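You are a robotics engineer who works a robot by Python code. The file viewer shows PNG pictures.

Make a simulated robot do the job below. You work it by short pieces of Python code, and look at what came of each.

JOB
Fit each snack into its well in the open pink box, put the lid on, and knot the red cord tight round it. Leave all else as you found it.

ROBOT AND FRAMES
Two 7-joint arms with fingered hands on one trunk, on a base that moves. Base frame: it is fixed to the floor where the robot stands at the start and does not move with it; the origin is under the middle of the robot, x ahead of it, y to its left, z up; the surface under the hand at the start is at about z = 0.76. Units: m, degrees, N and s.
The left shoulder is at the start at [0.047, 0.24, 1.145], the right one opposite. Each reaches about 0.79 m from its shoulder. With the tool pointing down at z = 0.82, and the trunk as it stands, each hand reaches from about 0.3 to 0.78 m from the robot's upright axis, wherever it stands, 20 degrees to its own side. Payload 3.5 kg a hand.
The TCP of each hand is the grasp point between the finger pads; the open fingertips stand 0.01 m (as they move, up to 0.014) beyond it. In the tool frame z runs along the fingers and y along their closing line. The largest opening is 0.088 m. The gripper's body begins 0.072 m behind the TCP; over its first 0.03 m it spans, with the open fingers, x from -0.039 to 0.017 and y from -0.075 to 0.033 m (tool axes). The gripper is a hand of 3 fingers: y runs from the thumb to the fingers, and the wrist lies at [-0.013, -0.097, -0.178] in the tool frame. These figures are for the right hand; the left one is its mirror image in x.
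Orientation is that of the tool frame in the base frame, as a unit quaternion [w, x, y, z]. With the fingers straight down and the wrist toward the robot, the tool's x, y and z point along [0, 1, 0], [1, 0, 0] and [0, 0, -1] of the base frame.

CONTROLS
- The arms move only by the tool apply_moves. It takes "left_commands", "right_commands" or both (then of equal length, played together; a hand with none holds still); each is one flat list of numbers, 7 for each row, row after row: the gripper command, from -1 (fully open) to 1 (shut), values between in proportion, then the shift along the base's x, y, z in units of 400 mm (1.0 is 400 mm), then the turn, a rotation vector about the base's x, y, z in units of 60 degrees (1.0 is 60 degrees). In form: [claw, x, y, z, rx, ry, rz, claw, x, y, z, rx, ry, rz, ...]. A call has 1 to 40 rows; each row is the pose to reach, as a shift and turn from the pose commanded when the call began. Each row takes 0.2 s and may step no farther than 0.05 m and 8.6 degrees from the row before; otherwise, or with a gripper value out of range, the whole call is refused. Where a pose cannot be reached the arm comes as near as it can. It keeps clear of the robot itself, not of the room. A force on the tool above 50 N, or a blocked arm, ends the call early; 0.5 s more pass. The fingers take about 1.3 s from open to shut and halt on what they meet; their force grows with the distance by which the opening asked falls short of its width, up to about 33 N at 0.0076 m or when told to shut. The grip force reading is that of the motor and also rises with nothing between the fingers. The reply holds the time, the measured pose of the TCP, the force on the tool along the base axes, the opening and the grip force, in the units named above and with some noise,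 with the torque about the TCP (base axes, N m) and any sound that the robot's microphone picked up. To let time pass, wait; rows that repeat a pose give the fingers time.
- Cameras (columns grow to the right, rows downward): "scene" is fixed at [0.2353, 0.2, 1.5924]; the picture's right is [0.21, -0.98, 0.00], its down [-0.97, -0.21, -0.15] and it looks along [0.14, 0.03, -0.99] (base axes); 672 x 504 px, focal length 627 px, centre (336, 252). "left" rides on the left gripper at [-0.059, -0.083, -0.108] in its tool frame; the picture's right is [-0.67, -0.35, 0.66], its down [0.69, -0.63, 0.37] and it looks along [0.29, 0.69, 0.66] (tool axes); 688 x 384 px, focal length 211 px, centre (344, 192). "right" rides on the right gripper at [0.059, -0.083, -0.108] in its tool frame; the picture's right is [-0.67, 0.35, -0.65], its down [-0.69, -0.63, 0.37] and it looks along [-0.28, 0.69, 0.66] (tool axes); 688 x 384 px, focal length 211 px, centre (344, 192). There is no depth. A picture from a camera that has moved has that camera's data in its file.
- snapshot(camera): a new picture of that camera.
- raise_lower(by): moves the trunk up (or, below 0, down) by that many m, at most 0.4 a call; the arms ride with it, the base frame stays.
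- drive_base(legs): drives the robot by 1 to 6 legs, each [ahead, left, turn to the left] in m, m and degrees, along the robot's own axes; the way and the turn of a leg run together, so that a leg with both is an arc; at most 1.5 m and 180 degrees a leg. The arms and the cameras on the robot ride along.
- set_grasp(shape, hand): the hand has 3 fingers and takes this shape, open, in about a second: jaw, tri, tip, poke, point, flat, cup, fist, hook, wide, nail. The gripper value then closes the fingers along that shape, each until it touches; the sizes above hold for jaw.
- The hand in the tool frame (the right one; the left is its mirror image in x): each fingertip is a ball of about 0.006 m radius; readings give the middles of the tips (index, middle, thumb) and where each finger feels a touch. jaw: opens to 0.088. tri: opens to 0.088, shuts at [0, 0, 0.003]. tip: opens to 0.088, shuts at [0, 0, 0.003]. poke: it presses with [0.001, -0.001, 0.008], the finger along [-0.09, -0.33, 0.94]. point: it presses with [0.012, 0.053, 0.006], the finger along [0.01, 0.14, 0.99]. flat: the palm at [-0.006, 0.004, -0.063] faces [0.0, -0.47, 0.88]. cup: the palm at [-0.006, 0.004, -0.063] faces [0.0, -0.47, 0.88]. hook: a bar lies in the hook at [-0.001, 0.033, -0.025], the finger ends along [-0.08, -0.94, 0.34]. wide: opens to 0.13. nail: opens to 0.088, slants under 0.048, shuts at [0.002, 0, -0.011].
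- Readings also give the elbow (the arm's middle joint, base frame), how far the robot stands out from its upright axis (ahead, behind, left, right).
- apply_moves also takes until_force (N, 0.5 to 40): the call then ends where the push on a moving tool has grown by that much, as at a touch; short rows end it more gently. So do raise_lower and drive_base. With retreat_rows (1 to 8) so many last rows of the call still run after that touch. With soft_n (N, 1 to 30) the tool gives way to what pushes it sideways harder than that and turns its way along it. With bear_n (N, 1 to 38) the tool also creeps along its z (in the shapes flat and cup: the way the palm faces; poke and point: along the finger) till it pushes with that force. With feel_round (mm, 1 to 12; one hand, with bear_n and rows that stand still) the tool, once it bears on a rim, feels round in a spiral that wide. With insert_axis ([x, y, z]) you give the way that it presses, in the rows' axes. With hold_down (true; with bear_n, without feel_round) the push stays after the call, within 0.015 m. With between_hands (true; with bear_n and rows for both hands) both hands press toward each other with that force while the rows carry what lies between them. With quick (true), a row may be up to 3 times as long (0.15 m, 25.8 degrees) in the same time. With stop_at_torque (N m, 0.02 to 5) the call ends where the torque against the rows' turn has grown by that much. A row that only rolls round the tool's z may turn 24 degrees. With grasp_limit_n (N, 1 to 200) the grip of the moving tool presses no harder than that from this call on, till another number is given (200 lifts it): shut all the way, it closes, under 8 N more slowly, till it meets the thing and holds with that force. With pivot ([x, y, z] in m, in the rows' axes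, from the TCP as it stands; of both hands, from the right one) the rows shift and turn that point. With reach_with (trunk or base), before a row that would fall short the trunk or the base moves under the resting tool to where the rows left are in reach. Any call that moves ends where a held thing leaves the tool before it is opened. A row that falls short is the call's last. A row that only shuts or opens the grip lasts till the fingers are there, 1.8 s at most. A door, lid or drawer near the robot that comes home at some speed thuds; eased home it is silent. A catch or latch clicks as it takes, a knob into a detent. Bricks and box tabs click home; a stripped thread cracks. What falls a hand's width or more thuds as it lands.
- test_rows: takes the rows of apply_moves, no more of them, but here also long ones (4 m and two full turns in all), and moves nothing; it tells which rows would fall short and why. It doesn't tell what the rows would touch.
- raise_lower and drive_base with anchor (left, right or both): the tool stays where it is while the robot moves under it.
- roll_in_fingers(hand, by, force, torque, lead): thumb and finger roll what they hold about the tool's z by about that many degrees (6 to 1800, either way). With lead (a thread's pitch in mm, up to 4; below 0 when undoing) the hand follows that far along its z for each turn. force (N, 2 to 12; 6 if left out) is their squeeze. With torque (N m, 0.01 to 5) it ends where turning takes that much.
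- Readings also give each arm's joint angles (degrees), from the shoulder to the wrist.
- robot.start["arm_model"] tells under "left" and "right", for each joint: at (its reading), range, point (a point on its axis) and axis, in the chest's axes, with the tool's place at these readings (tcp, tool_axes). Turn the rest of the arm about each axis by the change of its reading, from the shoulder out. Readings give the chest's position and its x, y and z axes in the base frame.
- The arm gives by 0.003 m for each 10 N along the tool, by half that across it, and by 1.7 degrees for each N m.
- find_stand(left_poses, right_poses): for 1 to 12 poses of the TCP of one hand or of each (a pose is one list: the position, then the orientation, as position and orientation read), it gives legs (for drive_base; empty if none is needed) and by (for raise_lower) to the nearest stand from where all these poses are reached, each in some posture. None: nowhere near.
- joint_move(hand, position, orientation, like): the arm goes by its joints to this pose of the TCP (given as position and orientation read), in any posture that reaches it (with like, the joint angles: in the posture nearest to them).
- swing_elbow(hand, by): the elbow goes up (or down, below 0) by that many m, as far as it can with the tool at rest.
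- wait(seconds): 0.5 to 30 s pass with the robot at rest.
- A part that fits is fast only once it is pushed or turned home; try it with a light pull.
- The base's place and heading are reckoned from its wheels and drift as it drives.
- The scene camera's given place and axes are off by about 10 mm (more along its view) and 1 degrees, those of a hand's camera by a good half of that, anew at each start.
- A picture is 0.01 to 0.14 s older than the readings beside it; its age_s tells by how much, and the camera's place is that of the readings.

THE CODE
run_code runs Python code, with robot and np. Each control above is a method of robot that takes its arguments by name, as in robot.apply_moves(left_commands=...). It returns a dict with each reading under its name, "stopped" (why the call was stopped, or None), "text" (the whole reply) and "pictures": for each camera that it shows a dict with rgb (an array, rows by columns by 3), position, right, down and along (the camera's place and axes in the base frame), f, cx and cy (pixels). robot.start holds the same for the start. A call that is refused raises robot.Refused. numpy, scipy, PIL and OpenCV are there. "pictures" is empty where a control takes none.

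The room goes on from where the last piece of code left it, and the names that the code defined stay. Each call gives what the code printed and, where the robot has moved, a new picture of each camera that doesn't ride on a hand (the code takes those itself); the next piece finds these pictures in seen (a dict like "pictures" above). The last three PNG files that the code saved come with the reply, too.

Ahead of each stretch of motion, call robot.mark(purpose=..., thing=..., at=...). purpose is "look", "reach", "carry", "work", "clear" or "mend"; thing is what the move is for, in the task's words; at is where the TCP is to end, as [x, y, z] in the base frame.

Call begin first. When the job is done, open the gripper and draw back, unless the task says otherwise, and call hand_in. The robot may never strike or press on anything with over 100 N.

Request:
begin()

```text
The code runs in /workdir/runs/start0.
t: 0.0
left_position: [0.3778, 0.4164, 0.9324]
left_orientation: [0.0, 0.708, 0.706, -0.001]
left_force: [-0.4, 0.0, 0.4]
left_torque: [0.0, -0.01, 0.0]
left_gripper_width: 0.0879
left_finger_force: 0.0
left_shape: jaw
left_fingertips: [[-0.0046, 0.0491, 0.0027], [0.0094, 0.0496, 0.0031], [0.0001, -0.05, 0.0008]]
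left_joint angles: [-15.7, 70.8, 25.3, 130.5, 84.2, -81.1, 51.6]
left_elbow: [0.0116, 0.5284, 1.057]
right_position: [0.3397, 0.047, 0.9278]
right_orientation: [0.0, 0.707, 0.707, -0.001]
right_force: [-0.5, 0.0, 0.2]
right_torque: [-0.02, 0.0, 0.0]
right_gripper_width: 0.0873
right_finger_force: 0.1
right_shape: jaw
right_fingertips: [[0.0055, 0.0491, 0.0023], [-0.009, 0.0498, 0.0031], [0.0001, -0.0498, 0.0013]]
right_joint angles: [126.7, 18.8, -105.4, 125.7, -140.1, 87.5, -65.2]
right_elbow: [0.338, -0.1593, 1.2944]
trunk travel left (down, up): [-0.225, 0.23]
robot x, y, heading: [0.0008, 0.0034, -0.0]
stands out: [0.441, 0.23, 0.603, 0.3]
chest position: [0.0128, 0.002, 1.1481]
chest axes: [[0.9899, -0.0003, -0.1418], [0.0, 1.0, -0.0019], [0.1418, 0.0019, 0.9899]]
at 0 s; pictures: scene
```

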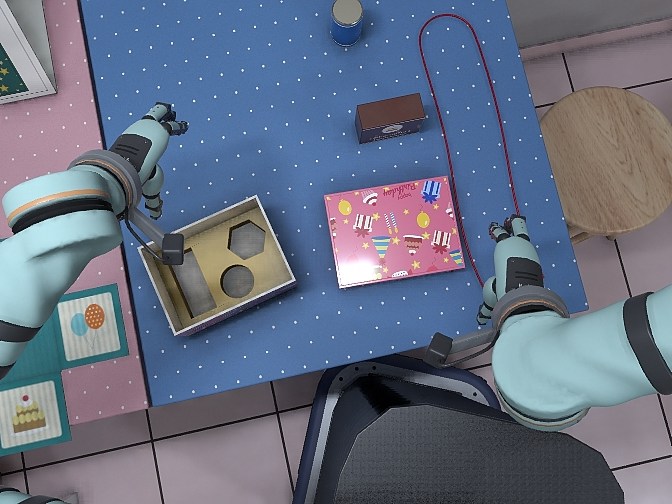

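```python
import numpy as np, cv2, json
from PIL import Image
print(robot.start.keys())
print(robot.start['text'])
print(json.dumps(robot.start['arm_model'],default=lambda o: np.array(o).tolist()))
S=robot.snapshot(camera='scene'); L=robot.snapshot(camera='left'); R=robot.snapshot(camera='right')
print(S['text']); print(L['text'])
def pic(r,c): return r['pictures'][c]
s0=pic(S,'scene'); l0=pic(L,'left'); r0=pic(R,'right')
for p in (s0,l0,r0): print({k:v for k,v in p.items() if k!='rgb'})
def save(p,name,sc=2,box=None):
    im=p['rgb'] if isinstance(p,dict) else p
    im=np.asarray(im).astype(np.uint8)
    if box: im=im[box[1]:box[3],box[0]:box[2]]
    im=cv2.resize(im,None,fx=sc,fy=sc,interpolation=cv2.INTER_CUBIC)
    Image.fromarray(im).save(name)
save(s0,'s0.png');save(l0,'l0.png');save(r0,'r0.png')
```

```text
dict_keys(['stopped', 'text', 't', 'left_position', 'left_orientation', 'left_force', 'left_torque', 'left_gripper_width', 'left_finger_force', 'left_shape', 'left_fingertips', 'left_joint angles', 'left_elbow', 'right_position', 'right_orientation', 'right_force', 'right_torque', 'right_gripper_width', 'right_finger_force', 'right_shape', 'right_fingertips', 'right_joint angles', 'right_elbow', 'trunk travel left (down, up)', 'robot x, y, heading', 'stands out', 'chest position', 'chest axes', 'pictures', 'arm_model'])
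t: 0.0
left_position: [0.3778, 0.4164, 0.9324]
left_orientation: [0.0, 0.708, 0.706, -0.001]
left_force: [-0.4, 0.0, 0.4]
left_torque: [0.0, -0.01, 0.0]
left_gripper_width: 0.0879
left_finger_force: 0.0
left_shape: jaw
left_fingertips: [[-0.0046, 0.0491, 0.0027], [0.0094, 0.0496, 0.0031], [0.0001, -0.05, 0.0008]]
left_joint angles: [-15.7, 70.8, 25.3, 130.5, 84.2, -81.1, 51.6]
left_elbow: [0.0116, 0.5284, 1.057]
right_position: [0.3397, 0.047, 0.9278]
right_orientation: [0.0, 0.707, 0.707, -0.001]
right_force: [-0.5, 0.0, 0.2]
right_torque: [-0.02, 0.0, 0.0]
right_gripper_width: 0.0873
right_finger_force: 0.1
right_shape: jaw
right_fingertips: [[0.0055, 0.0491, 0.0023], [-0.009, 0.0498, 0.0031], [0.0001, -0.0498, 0.0013]]
right_joint angles: [126.7, 18.8, -105.4, 125.7, -140.1, 87.5, -65.2]
right_elbow: [0.338, -0.1593, 1.2944]
trunk travel left (down, up): [-0.225, 0.23]
robot x, y, heading: [0.0008, 0.0034, -0.0]
stands out: [0.441, 0.23, 0.603, 0.3]
chest position: [0.0128, 0.002, 1.1481]
chest axes: [[0.9899, -0.0003, -0.1418], [0.0, 1.0, -0.0019], [0.1418, 0.0019, 0.9899]]
{"left": {"at": [-15.66, 70.79, 25.31, 130.51, 84.19, -81.06, 51.59], "range": [[-66.0, 170.0], [-23.0, 147.0], [-147.0, 147.0], [2.0, 144.0], [-164.0, 164.0], [-164.0, 164.0], [-172.0, 172.0]], "point": [[0.0374, 0.1708, 0.0013], [0.032, 0.238, 0.0021], [0.0176, 0.3227, -0.0256], [0.0117, 0.5268, -0.0856], [0.1027, 0.5107, -0.0599], [0.2652, 0.4242, 0.0026], [0.3043, 0.4244, -0.0361]], "axis": [[0.0009, -0.9548, -0.2973], [0.9634, 0.0805, -0.2557], [0.1598, -0.9384, 0.3065], [0.2172, -0.2695, -0.9382], [-0.8359, 0.445, -0.3214], [-0.8333, -0.5368, -0.1322], [-0.7104, -0.0022, 0.7038]], "slides": [false, false, false, false, false, false, false], "tcp": [0.3867, 0.4121, -0.1595], "tool_axes": [[0.0008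, 1.0, 0.004], [0.9896, -0.0014, 0.1439], [0.1439, 0.0038, -0.9896]]}, "right": {"at": [126.68, 18.76, -105.42, 125.75, -140.15, 87.5, -65.19], "range": [[-66.0, 170.0], [-23.0, 147.0], [-147.0, 147.0], [2.0, 144.0], [-164.0, 164.0], [-164.0, 164.0], [-172.0, 172.0]], "point": [[0.0375, -0.1752, 0.0006], [0.0534, -0.2333, 0.0309], [0.1257, -0.2198, 0.0834], [0.2997, -0.1634, 0.1921], [0.2921, -0.0892, 0.1318], [0.2298, 0.03, -0.0085], [0.2687, 0.0302, -0.0473]], "axis": [[-0.0004, -0.9559, 0.2937], [0.5991, -0.2354, -0.7653], [0.8004, 0.1494, 0.5806], [-0.5716, 0.4822, 0.6639], [-0.3209, 0.6133, -0.7217], [-0.1996, -0.3609, -0.911], [0.7089, 0.0023, -0.7053]], "slides": [false, false, false, false, false, false, false], "tcp": [0.3508, 0.0432, -0.1708], "tool_axes": [[-0.0004, 1.0, 0.0028], [0.9899, 0.0, 0.1417], [0.1417, 0.0028, -0.9899]]}}
taken
taken
{'position': array([0.2353, 0.2   , 1.5924]), 'right': array([ 0.2128, -0.9771,  0.    ]), 'down': array([-0.9666, -0.2105, -0.1465]), 'along': array([ 0.1431,  0.0312, -0.9892]), 'f': 627.0, 'cx': 336.0, 'cy': 252.0, 'age_s': 0.103}
{'position': array([0.2935, 0.3556, 1.0396]), 'right': array([-0.3493, -0.6695, -0.6555]), 'down': array([-0.6294,  0.686 , -0.3652]), 'along': array([ 0.6941,  0.285 , -0.661 ]), 'f': 210.7, 'cx': 344.0, 'cy': 192.0, 'age_s': 0.115}
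{'position': array([0.2568, 0.1079, 1.0346]), 'right': array([ 0.3494, -0.6701,  0.655 ]), 'down': array([-0.6309, -0.685 , -0.3644]), 'along': array([ 0.6928, -0.2859, -0.662 ]), 'f': 210.7, 'cx': 344.0, 'cy': 192.0, 'age_s': 0.1}
at 0 s; pictures: s0.png, l0.png, r0.png
```

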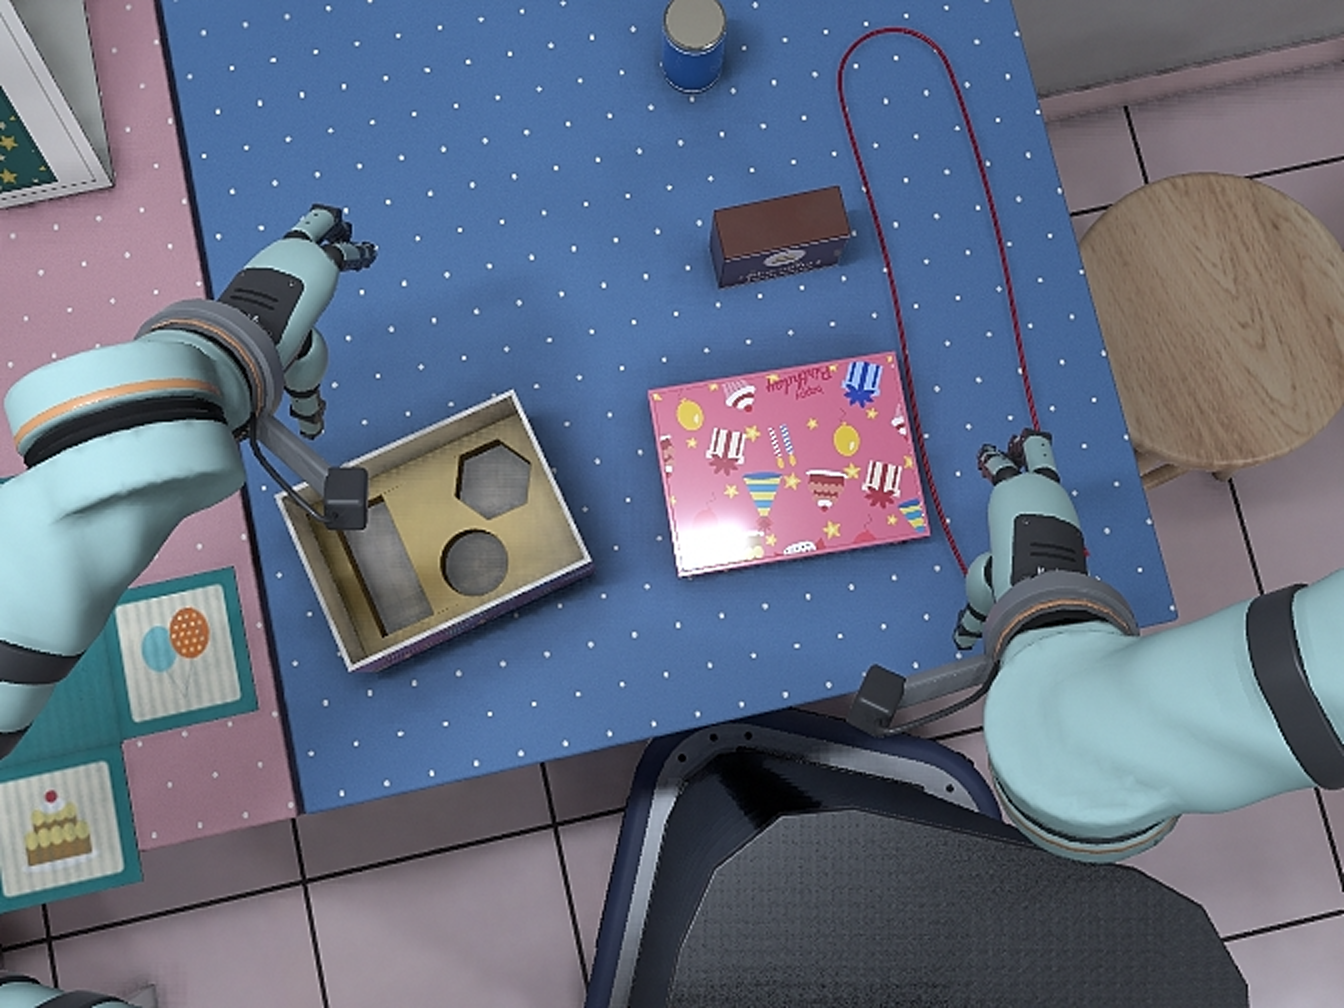

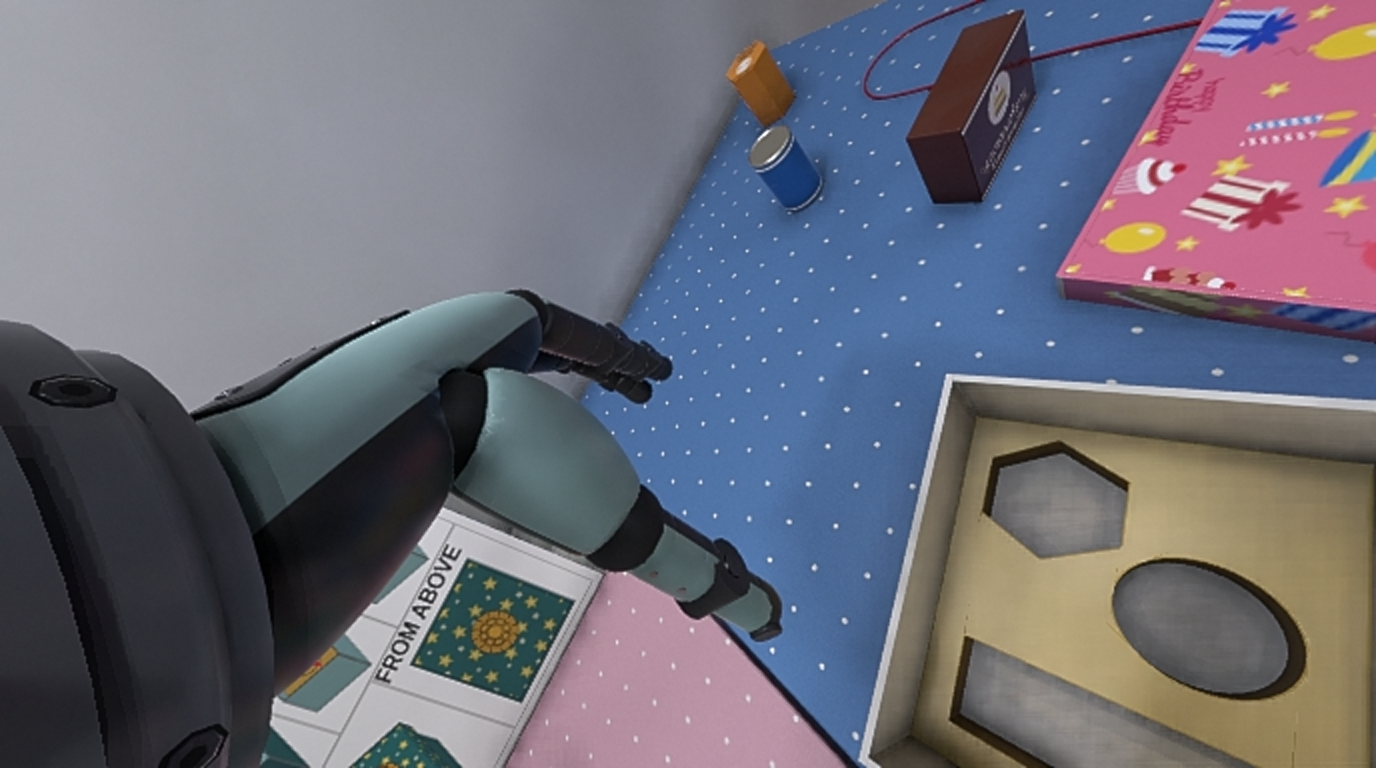

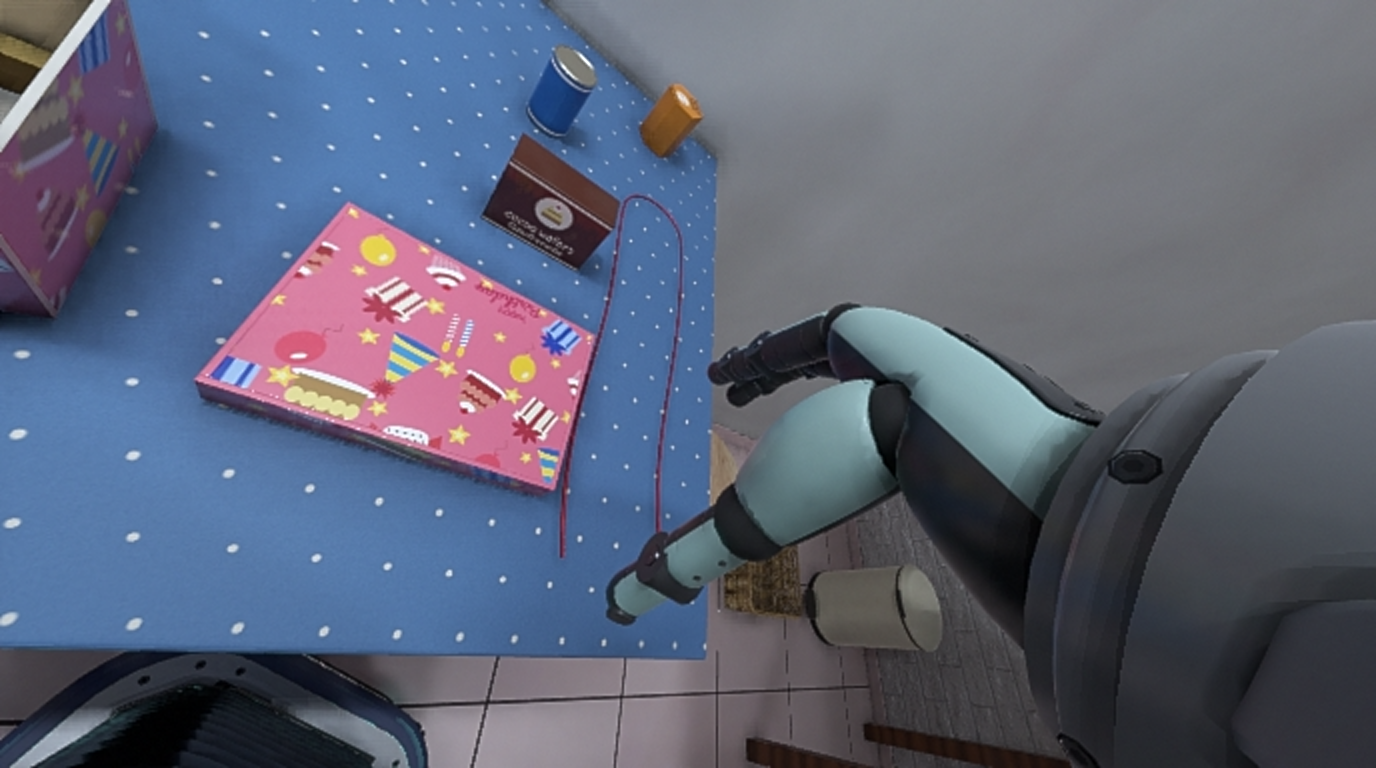

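```python
def ray(p,u,v):
    d=np.array(p['along'])+ (u-p['cx'])/p['f']*np.array(p['right'])+(v-p['cy'])/p['f']*np.array(p['down'])
    return np.array(p['position']),d/np.linalg.norm(d)
def onz(p,u,v,z):
    o,d=ray(p,u,v); return o+d*(z-o[2])/d[2]
def proj(p,X):
    d=np.asarray(X,float)-np.array(p['position']); z=d@np.array(p['along'])
    return np.stack([p['cx']+p['f']*(d@np.array(p['right']))/z,p['cy']+p['f']*(d@np.array(p['down']))/z],-1)
def tri(*obs):
    A=np.zeros((3,3));b=np.zeros(3)
    for p,u,v in obs:
        o,d=ray(p,u,v);M=np.eye(3)-np.outer(d,d);A+=M;b+=M@o
    X=np.linalg.solve(A,b)
    return X,[np.round(proj(p,X)-[u,v],1) for p,u,v in obs]
np.set_printoptions(precision=4,suppress=True,linewidth=160)
def zoom(p,name,box,sc=6,pts=None,grid=10,lines=None,gain=1):
    im=np.asarray(p['rgb']).astype(np.float32)[box[1]:box[3],box[0]:box[2]]
    im=np.clip(255*(im/255)**(1/gain),0,255).astype(np.uint8)
    im=cv2.resize(im,None,fx=sc,fy=sc,interpolation=cv2.INTER_CUBIC).copy()
    f=lambda u,v:(int(round((u-box[0]+.5)*sc-.5)),int(round((v-box[1]+.5)*sc-.5)))
    if grid:
        for u in range((box[0]//grid+1)*grid,box[2],grid):
            x=f(u,0)[0];cv2.line(im,(x,0),(x,8),(255,255,0),1)
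            if u%(2*grid)==0: cv2.putText(im,str(u),(x-14,22),0,.45,(255,255,0),1)
        for v in range((box[1]//grid+1)*grid,box[3],grid):
            y=f(0,v)[1];cv2.line(im,(0,y),(8,y),(255,255,0),1)
            if v%(2*grid)==0: cv2.putText(im,str(v),(10,y+5),0,.45,(255,255,0),1)
    if pts is not None:
        for u,v in pts: cv2.circle(im,f(u,v),3,(0,255,0),1)
    if lines is not None:
        for ln in lines:
            q=np.array([f(u,v) for u,v in ln],np.int32); cv2.polylines(im,[q],False,(0,255,0),1,cv2.LINE_AA)
    Image.fromarray(im).save(name)
zoom(s0,'a.png',(125,180,315,345),7)
zoom(s0,'b.png',(310,0,530,300),4)
zoom(l0,'c.png',(340,0,688,384),3)
```

```text
at 0 s; pictures: a.png, b.png, c.png
```

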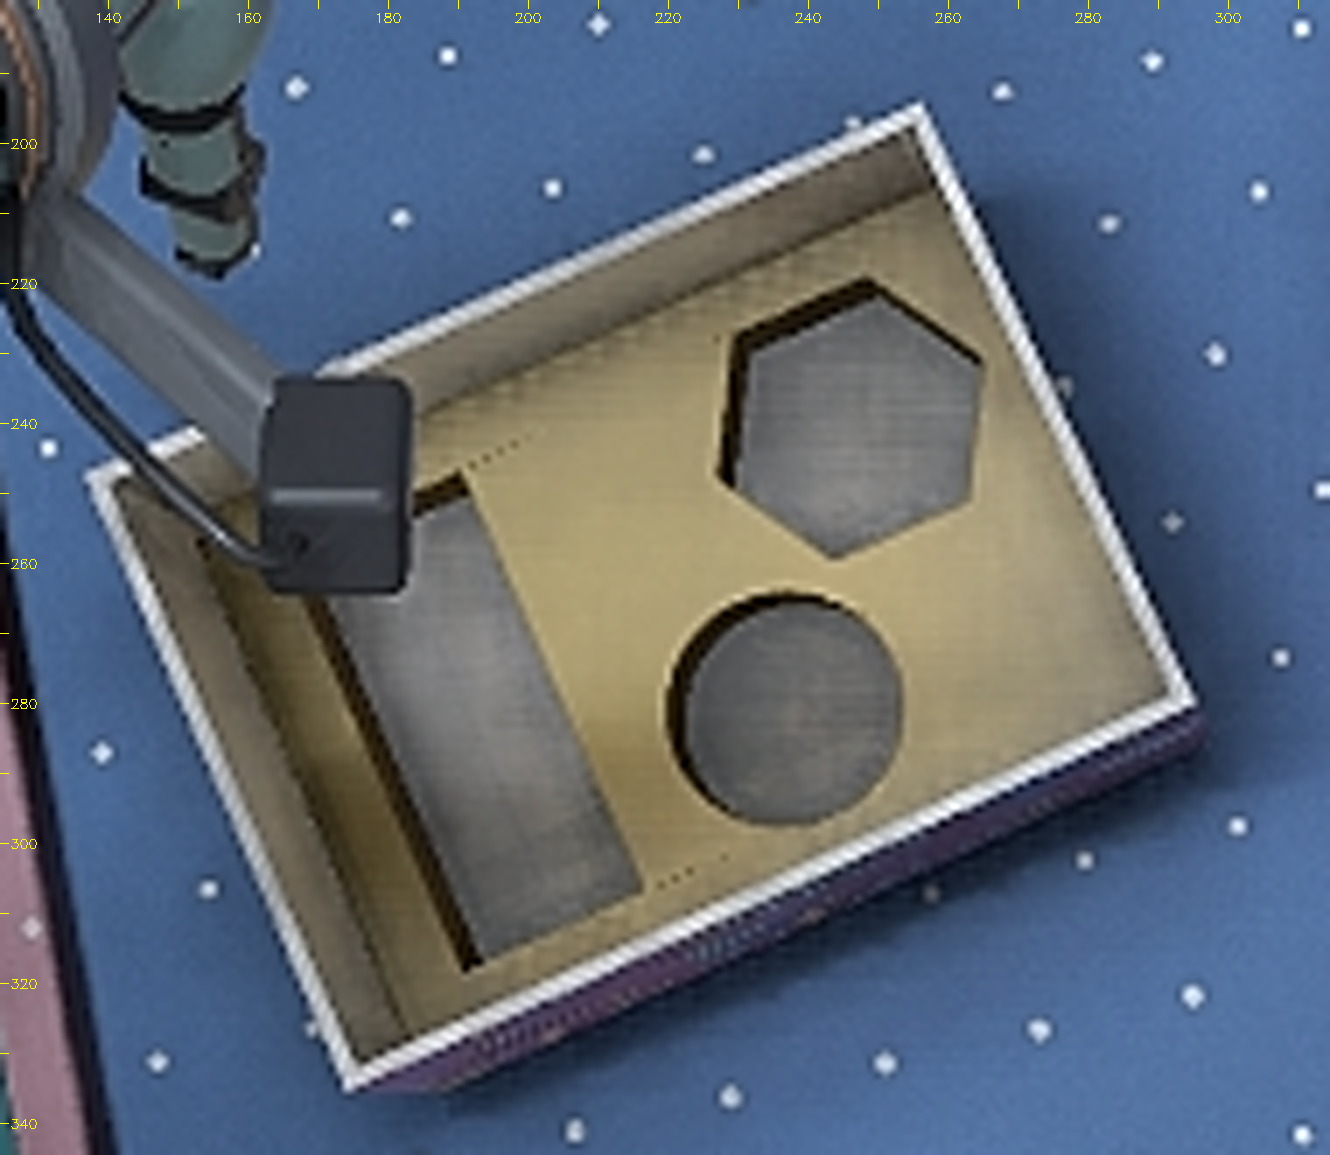

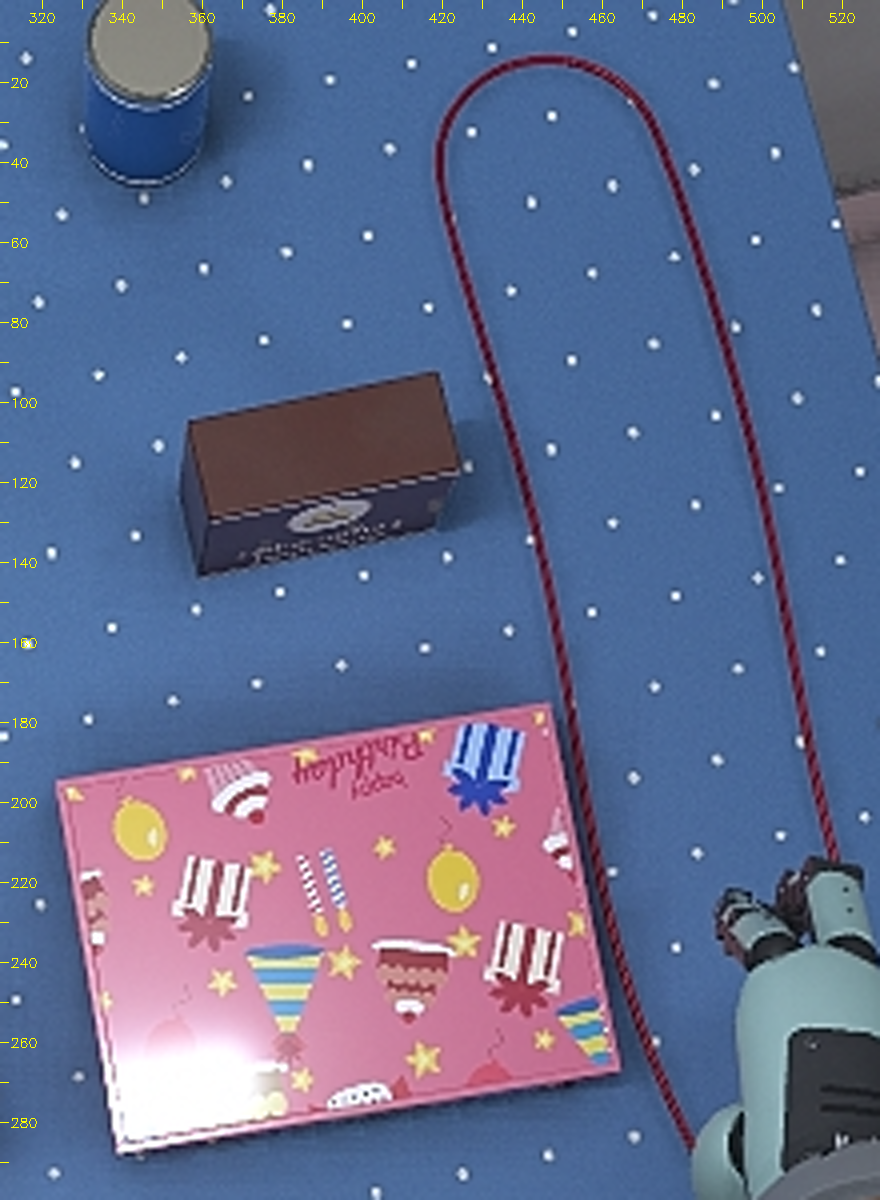

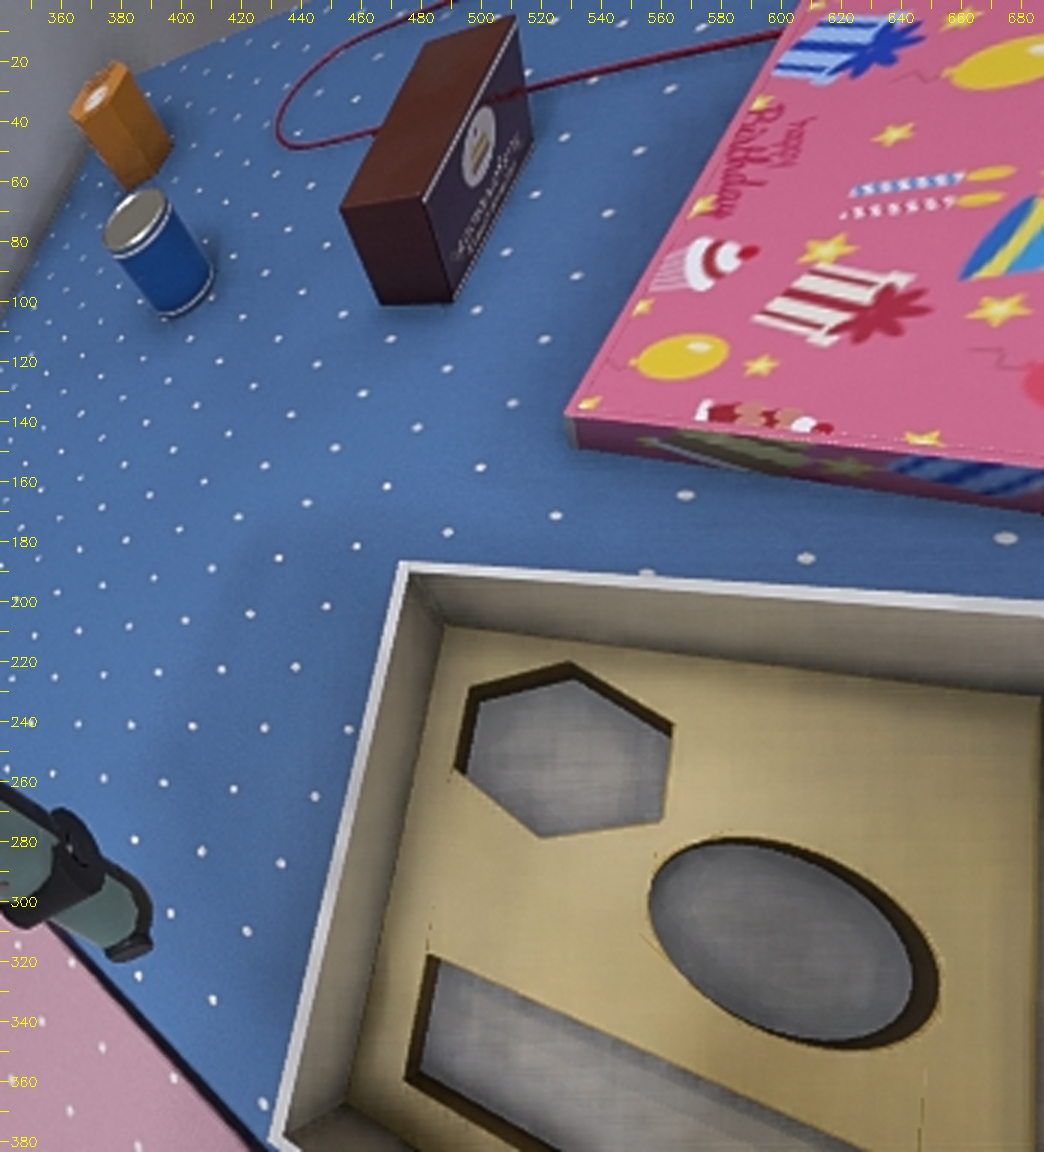

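```python
zoom(r0,'a.png',(220,10,370,150),8)
zoom(r0,'b.png',(0,0,360,340),3.5 if False else 3)
zoom(l0,'c.png',(350,0,540,115),7)
for n,o in dict(boxFR=[(s0,256,194.3),(l0,473,187)],boxFL=[(s0,136.5,247.3),(l0,429.5,379)],
   hexA=[(s0,248.3,219.3),(l0,496,228.5)],hexB=[(s0,265,230.7),(l0,529.5,220)],hexC=[(s0,263.2,251),(l0,564,241)],hexD=[(s0,243.8,259.7),(l0,560.5,273)],hexE=[(s0,227,247.8),(l0,519.5,279)],hexF=[(s0,229,227.5),(l0,491,256)],
   rect=[(s0,190.7,246.7),(l0,482,317.5)],
   lidFL=[(s0,323.7,194.5),(l0,528,137.5),(r0,174,101.5)],lidFR=[(s0,447,175),(r0,298,167)],lidNR=[(s0,464.5,267),(r0,277,245)],lidNL=[(s0,338.7,287.5),(r0,98,190)],
   cartonFL=[(s0,356.7,104.7),(l0,453.3,68.7),(r0,262,67.5)],cartonNL=[(s0,361.5,129),(l0,480.5,66),(r0,255,81)],cartonNR=[(s0,424,117),(l0,510.5,5.5),(r0,305.5,115)],
   cartonNLb=[(s0,359,143.5),(l0,491,100),(r0,240.5,107.5)]).items():
    print(n,*tri(*o))
```

```text
boxFR [0.3892 0.3317 0.8435] [array([1.5, 3.1]), array([-5.4, -0.6])]
boxFL [0.2958 0.4639 0.8269] [array([1.1, 3.1]), array([-5. , -3.8])]
hexA [0.3628 0.3417 0.8047] [array([0.7, 3.2]), array([-5.1, -2.1])]
hexB [0.3525 0.3178 0.8065] [array([0.1, 3.3]), array([-5.4, -2.7])]
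hexC [0.3266 0.3146 0.8095] [array([-0.6,  2.8]), array([-5.1, -3.7])]
hexD [0.3102 0.3345 0.8208] [array([-0.9,  2.2]), array([-3.7, -4. ])]
hexE [0.3193 0.3571 0.8258] [array([-0.7,  2.6]), array([-3.9, -4.1])]
hexF [0.3457 0.3619 0.8127] [array([0.4, 3.5]), array([-5.4, -3.1])]
rect [0.3041 0.3801 0.9097] [array([-1.1,  1.3]), array([-1.3, -4.5])]
lidFL [0.4243 0.2496 0.7773] [array([6.1, 2.2]), array([-6.3,  1.1]), array([-5.6, -2.9])]
lidFR [0.4867 0.0957 0.7797] [array([5.5, 0.6]), array([-3.8, -2.8])]
lidNR [0.3656 0.0526 0.7906] [array([4.9, 2.5]), array([-3.6, -4.5])]
lidNL [0.314  0.212  0.7423] [array([ 1. , -1.7]), array([-4. ,  1.1])]
cartonFL [0.5404 0.23   0.82  ] [array([6.9, 1.4]), array([-2.9,  2.2]), array([-3.5, -3.4])]
cartonNL [0.5097 0.2173 0.819 ] [array([6.9, 1.8]), array([-3.6,  2.4]), array([-3.7, -3.6])]
cartonNR [0.5408 0.1427 0.8219] [array([6.3, 2.2]), array([-2.1,  2.8]), array([-2.3, -3.7])]
cartonNLb [0.5092 0.2181 0.7591] [array([6.4, 2.2]), array([-4.2,  1.1]), array([-3.9, -2.4])]
at 0 s; pictures: a.png, b.png, c.png
```

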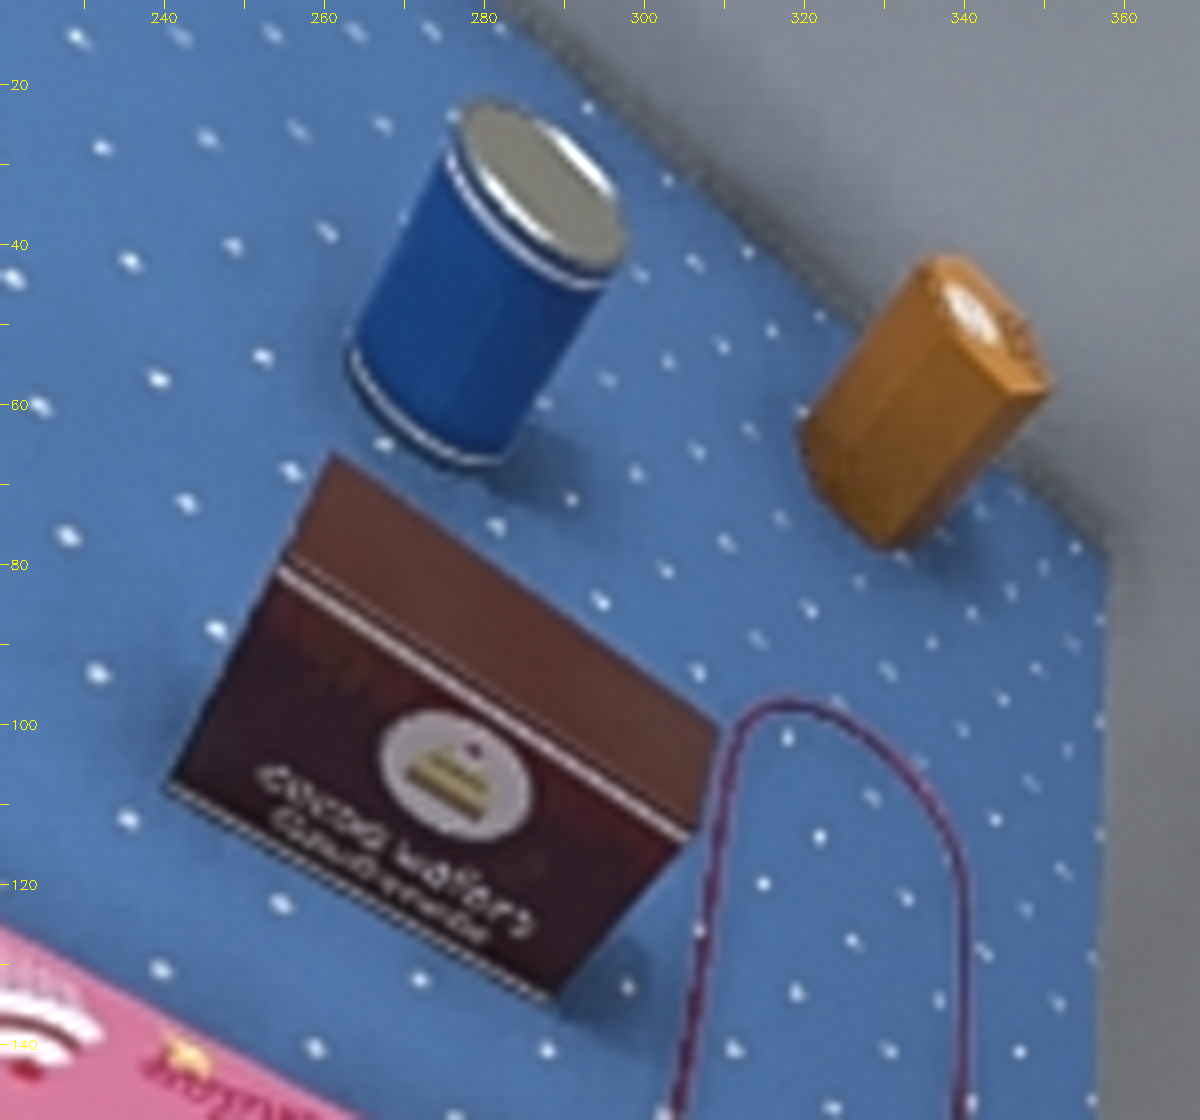

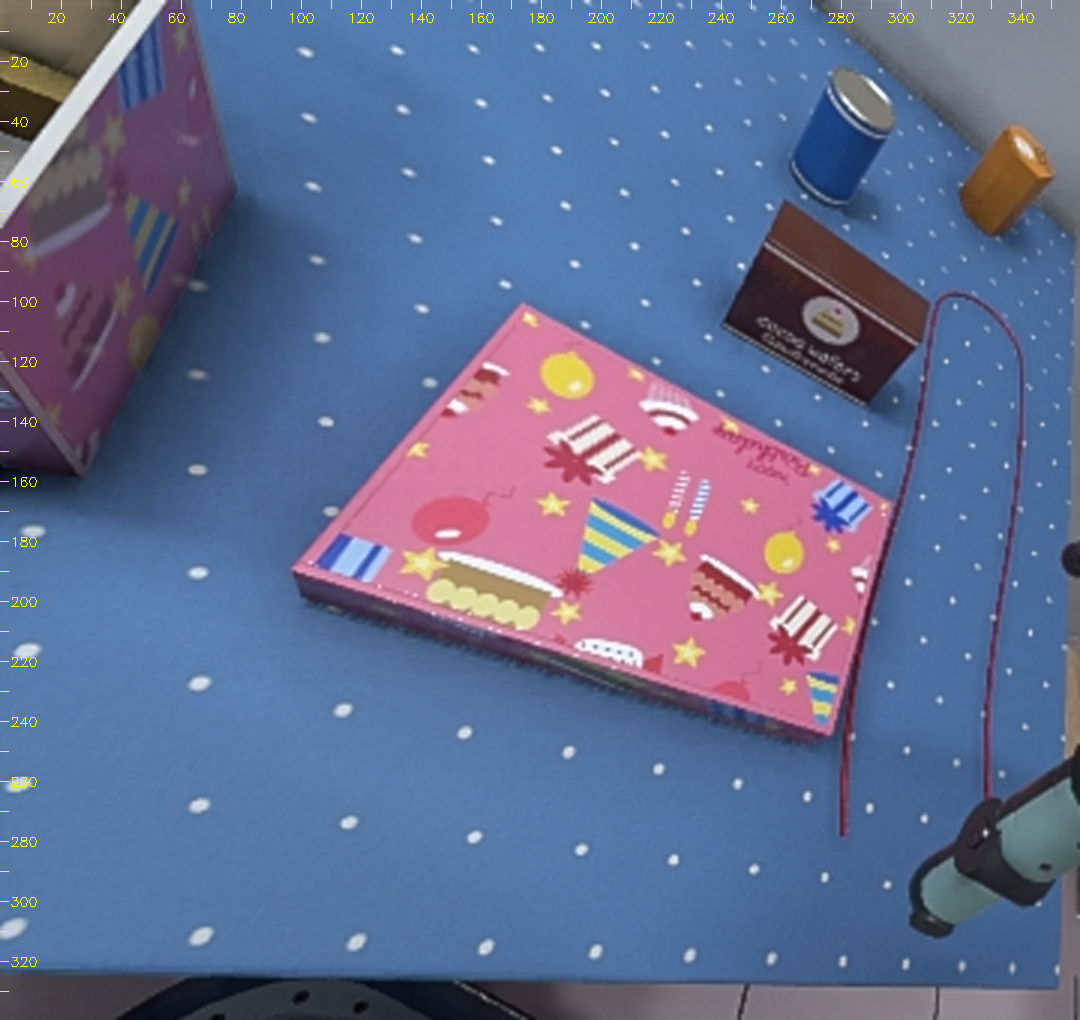

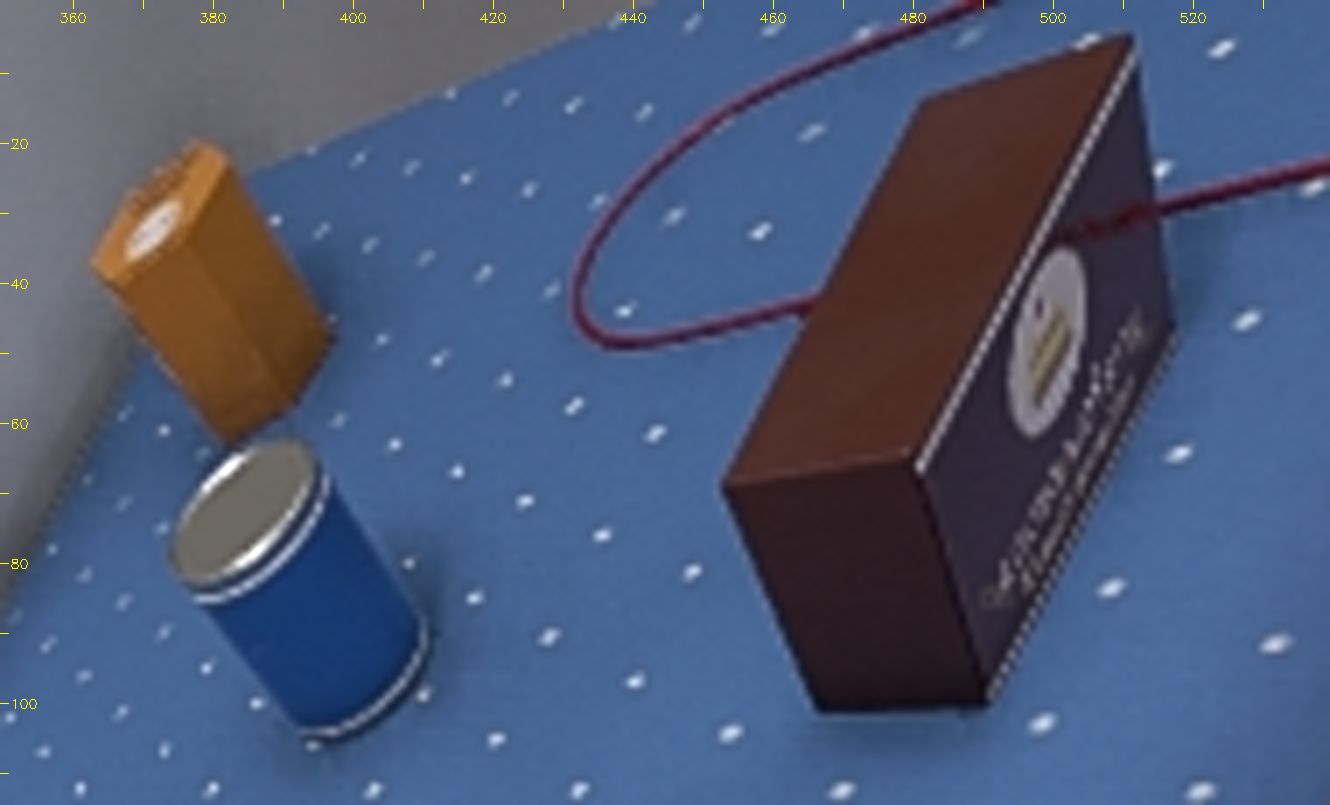

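```python
from scipy import ndimage as ndi
from scipy.spatial.transform import Rotation as Rot
from scipy.optimize import least_squares
def dots(p,k=7):
    im=np.asarray(p['rgb']).astype(np.float32)
    r=im[...,0]
    bg=np.stack([cv2.medianBlur(np.asarray(p['rgb'])[...,i].astype(np.uint8).copy(),15) for i in range(3)],-1).astype(np.float32)
    blue=(bg[...,2]>bg[...,0]*1.45)&(bg[...,2]>bg[...,1]*1.15)&(bg[...,1]>bg[...,0]*1.1)&(bg[...,2]>60)
    d=r-bg[...,0]
    m=(d>28)&blue&((im[...,1]-bg[...,1])>15)
    lab,n=ndi.label(m); out=[]
    for i,sl in enumerate(ndi.find_objects(lab)):
        a=(lab[sl]==i+1).sum()
        h,w=sl[0].stop-sl[0].start,sl[1].stop-sl[1].start
        if a<2 or h>14 or w>16: continue
        y0,y1,x0,x1=sl[0].start-3,sl[0].stop+3,sl[1].start-3,sl[1].stop+3
        if y0<0 or x0<0 or y1>im.shape[0] or x1>im.shape[1]: continue
        pt=im[y0:y1,x0:x1]; ring=np.concatenate([pt[0],pt[-1],pt[:,0],pt[:,-1]])
        if not ((ring[:,2]>ring[:,0]*1.3)&(ring[:,1]>ring[:,0]*1.05)&(ring[:,2]>45)).all(): continue
        wv=np.clip(d[y0:y1,x0:x1]-12,0,None)*ndi.binary_dilation(lab[y0:y1,x0:x1]==i+1)
        yy,xx=np.mgrid[y0:y1,x0:x1]
        out.append([(wv*xx).sum()/wv.sum(),(wv*yy).sum()/wv.sum()])
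    return np.array(out)
import matplotlib; matplotlib.use('Agg'); import matplotlib.pyplot as plt
fig,ax=plt.subplots(figsize=(13,12))
for p,c in ((s0,'k'),(l0,'r'),(r0,'b')):
    D=dots(p); X=np.array([onz(p,u,v,0.76) for u,v in D]); print(len(D))
    ax.plot(-X[:,1],X[:,0],c+'.')
ax.set_aspect('equal');ax.set_xlim(-.7,.15);ax.set_ylim(.15,1.0);ax.grid();fig.savefig('a.png',bbox_inches='tight');plt.close()
```

```text
Traceback (most recent call last):
  File "code4", line 25, in <module>
    import matplotlib; matplotlib.use('Agg'); import matplotlib.pyplot as plt
    ^^^^^^^^^^^^^^^^^
ModuleNotFoundError: No module named 'matplotlib'
at 0 s; pictures: none, as the robot has not moved
```

```python
def rect(p,z,xr=(0.15,0.95),yr=(-0.15,0.65),res=0.0007):
    xs=np.arange(xr[1],xr[0],-res); ys=np.arange(yr[1],yr[0],-res)
    X=np.stack(list(np.meshgrid(xs,ys,indexing='ij'))+[np.full((len(xs),len(ys)),z)],-1)
    uv=proj(p,X).astype(np.float32)
    dep=(X-np.array(p['position']))@np.array(p['along']); uv[dep<0.01]=-10
    return cv2.remap(np.asarray(p['rgb']).astype(np.uint8),uv[...,0],uv[...,1],cv2.INTER_CUBIC)
def showrect(p,z,name,xr=(0.15,0.95),yr=(-0.15,0.65),res=0.0007,pts=(),step=0.05,lines=(),ret=False):
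    im=rect(p,z,xr,yr,res).copy()
    f=lambda x,y:(int(round((yr[1]-y)/res)),int(round((xr[1]-x)/res)))
    for x in np.arange(np.ceil(xr[0]/step)*step,xr[1],step):
        a=f(x,yr[1]);cv2.line(im,a,(a[0]+10,a[1]),(255,255,0),1);cv2.putText(im,'%.2f'%x,(12,a[1]+4),0,.4,(255,255,0),1)
    for y in np.arange(np.ceil(yr[0]/step)*step,yr[1],step):
        a=f(xr[1],y);cv2.line(im,a,(a[0],10),(255,255,0),1);cv2.putText(im,'%.2f'%y,(a[0]-14,22),0,.4,(255,255,0),1)
    for P,c in pts:
        for q in P:
            if abs(q[0])<5 and abs(q[1])<5: cv2.circle(im,f(q[0],q[1]),3,c,1)
    for P,c in lines:
        cv2.polylines(im,[np.array([f(q[0],q[1]) for q in P],np.int32)],False,c,1,cv2.LINE_AA)
    if ret: return im
    Image.fromarray(im).save(name)
P=[(np.array([onz(p,u,v,0.76) for u,v in dots(p)]),c) for p,c in ((s0,(0,0,0)),(l0,(255,0,0)),(r0,(0,255,0)))]
print([len(a[0]) for a in P])
showrect(s0,0.76,'a.png',pts=P)
showrect(l0,0.76,'b.png')
showrect(r0,0.76,'c.png')
```

```text
[222, 152, 126]
at 0 s; pictures: a.png, b.png, c.png
```

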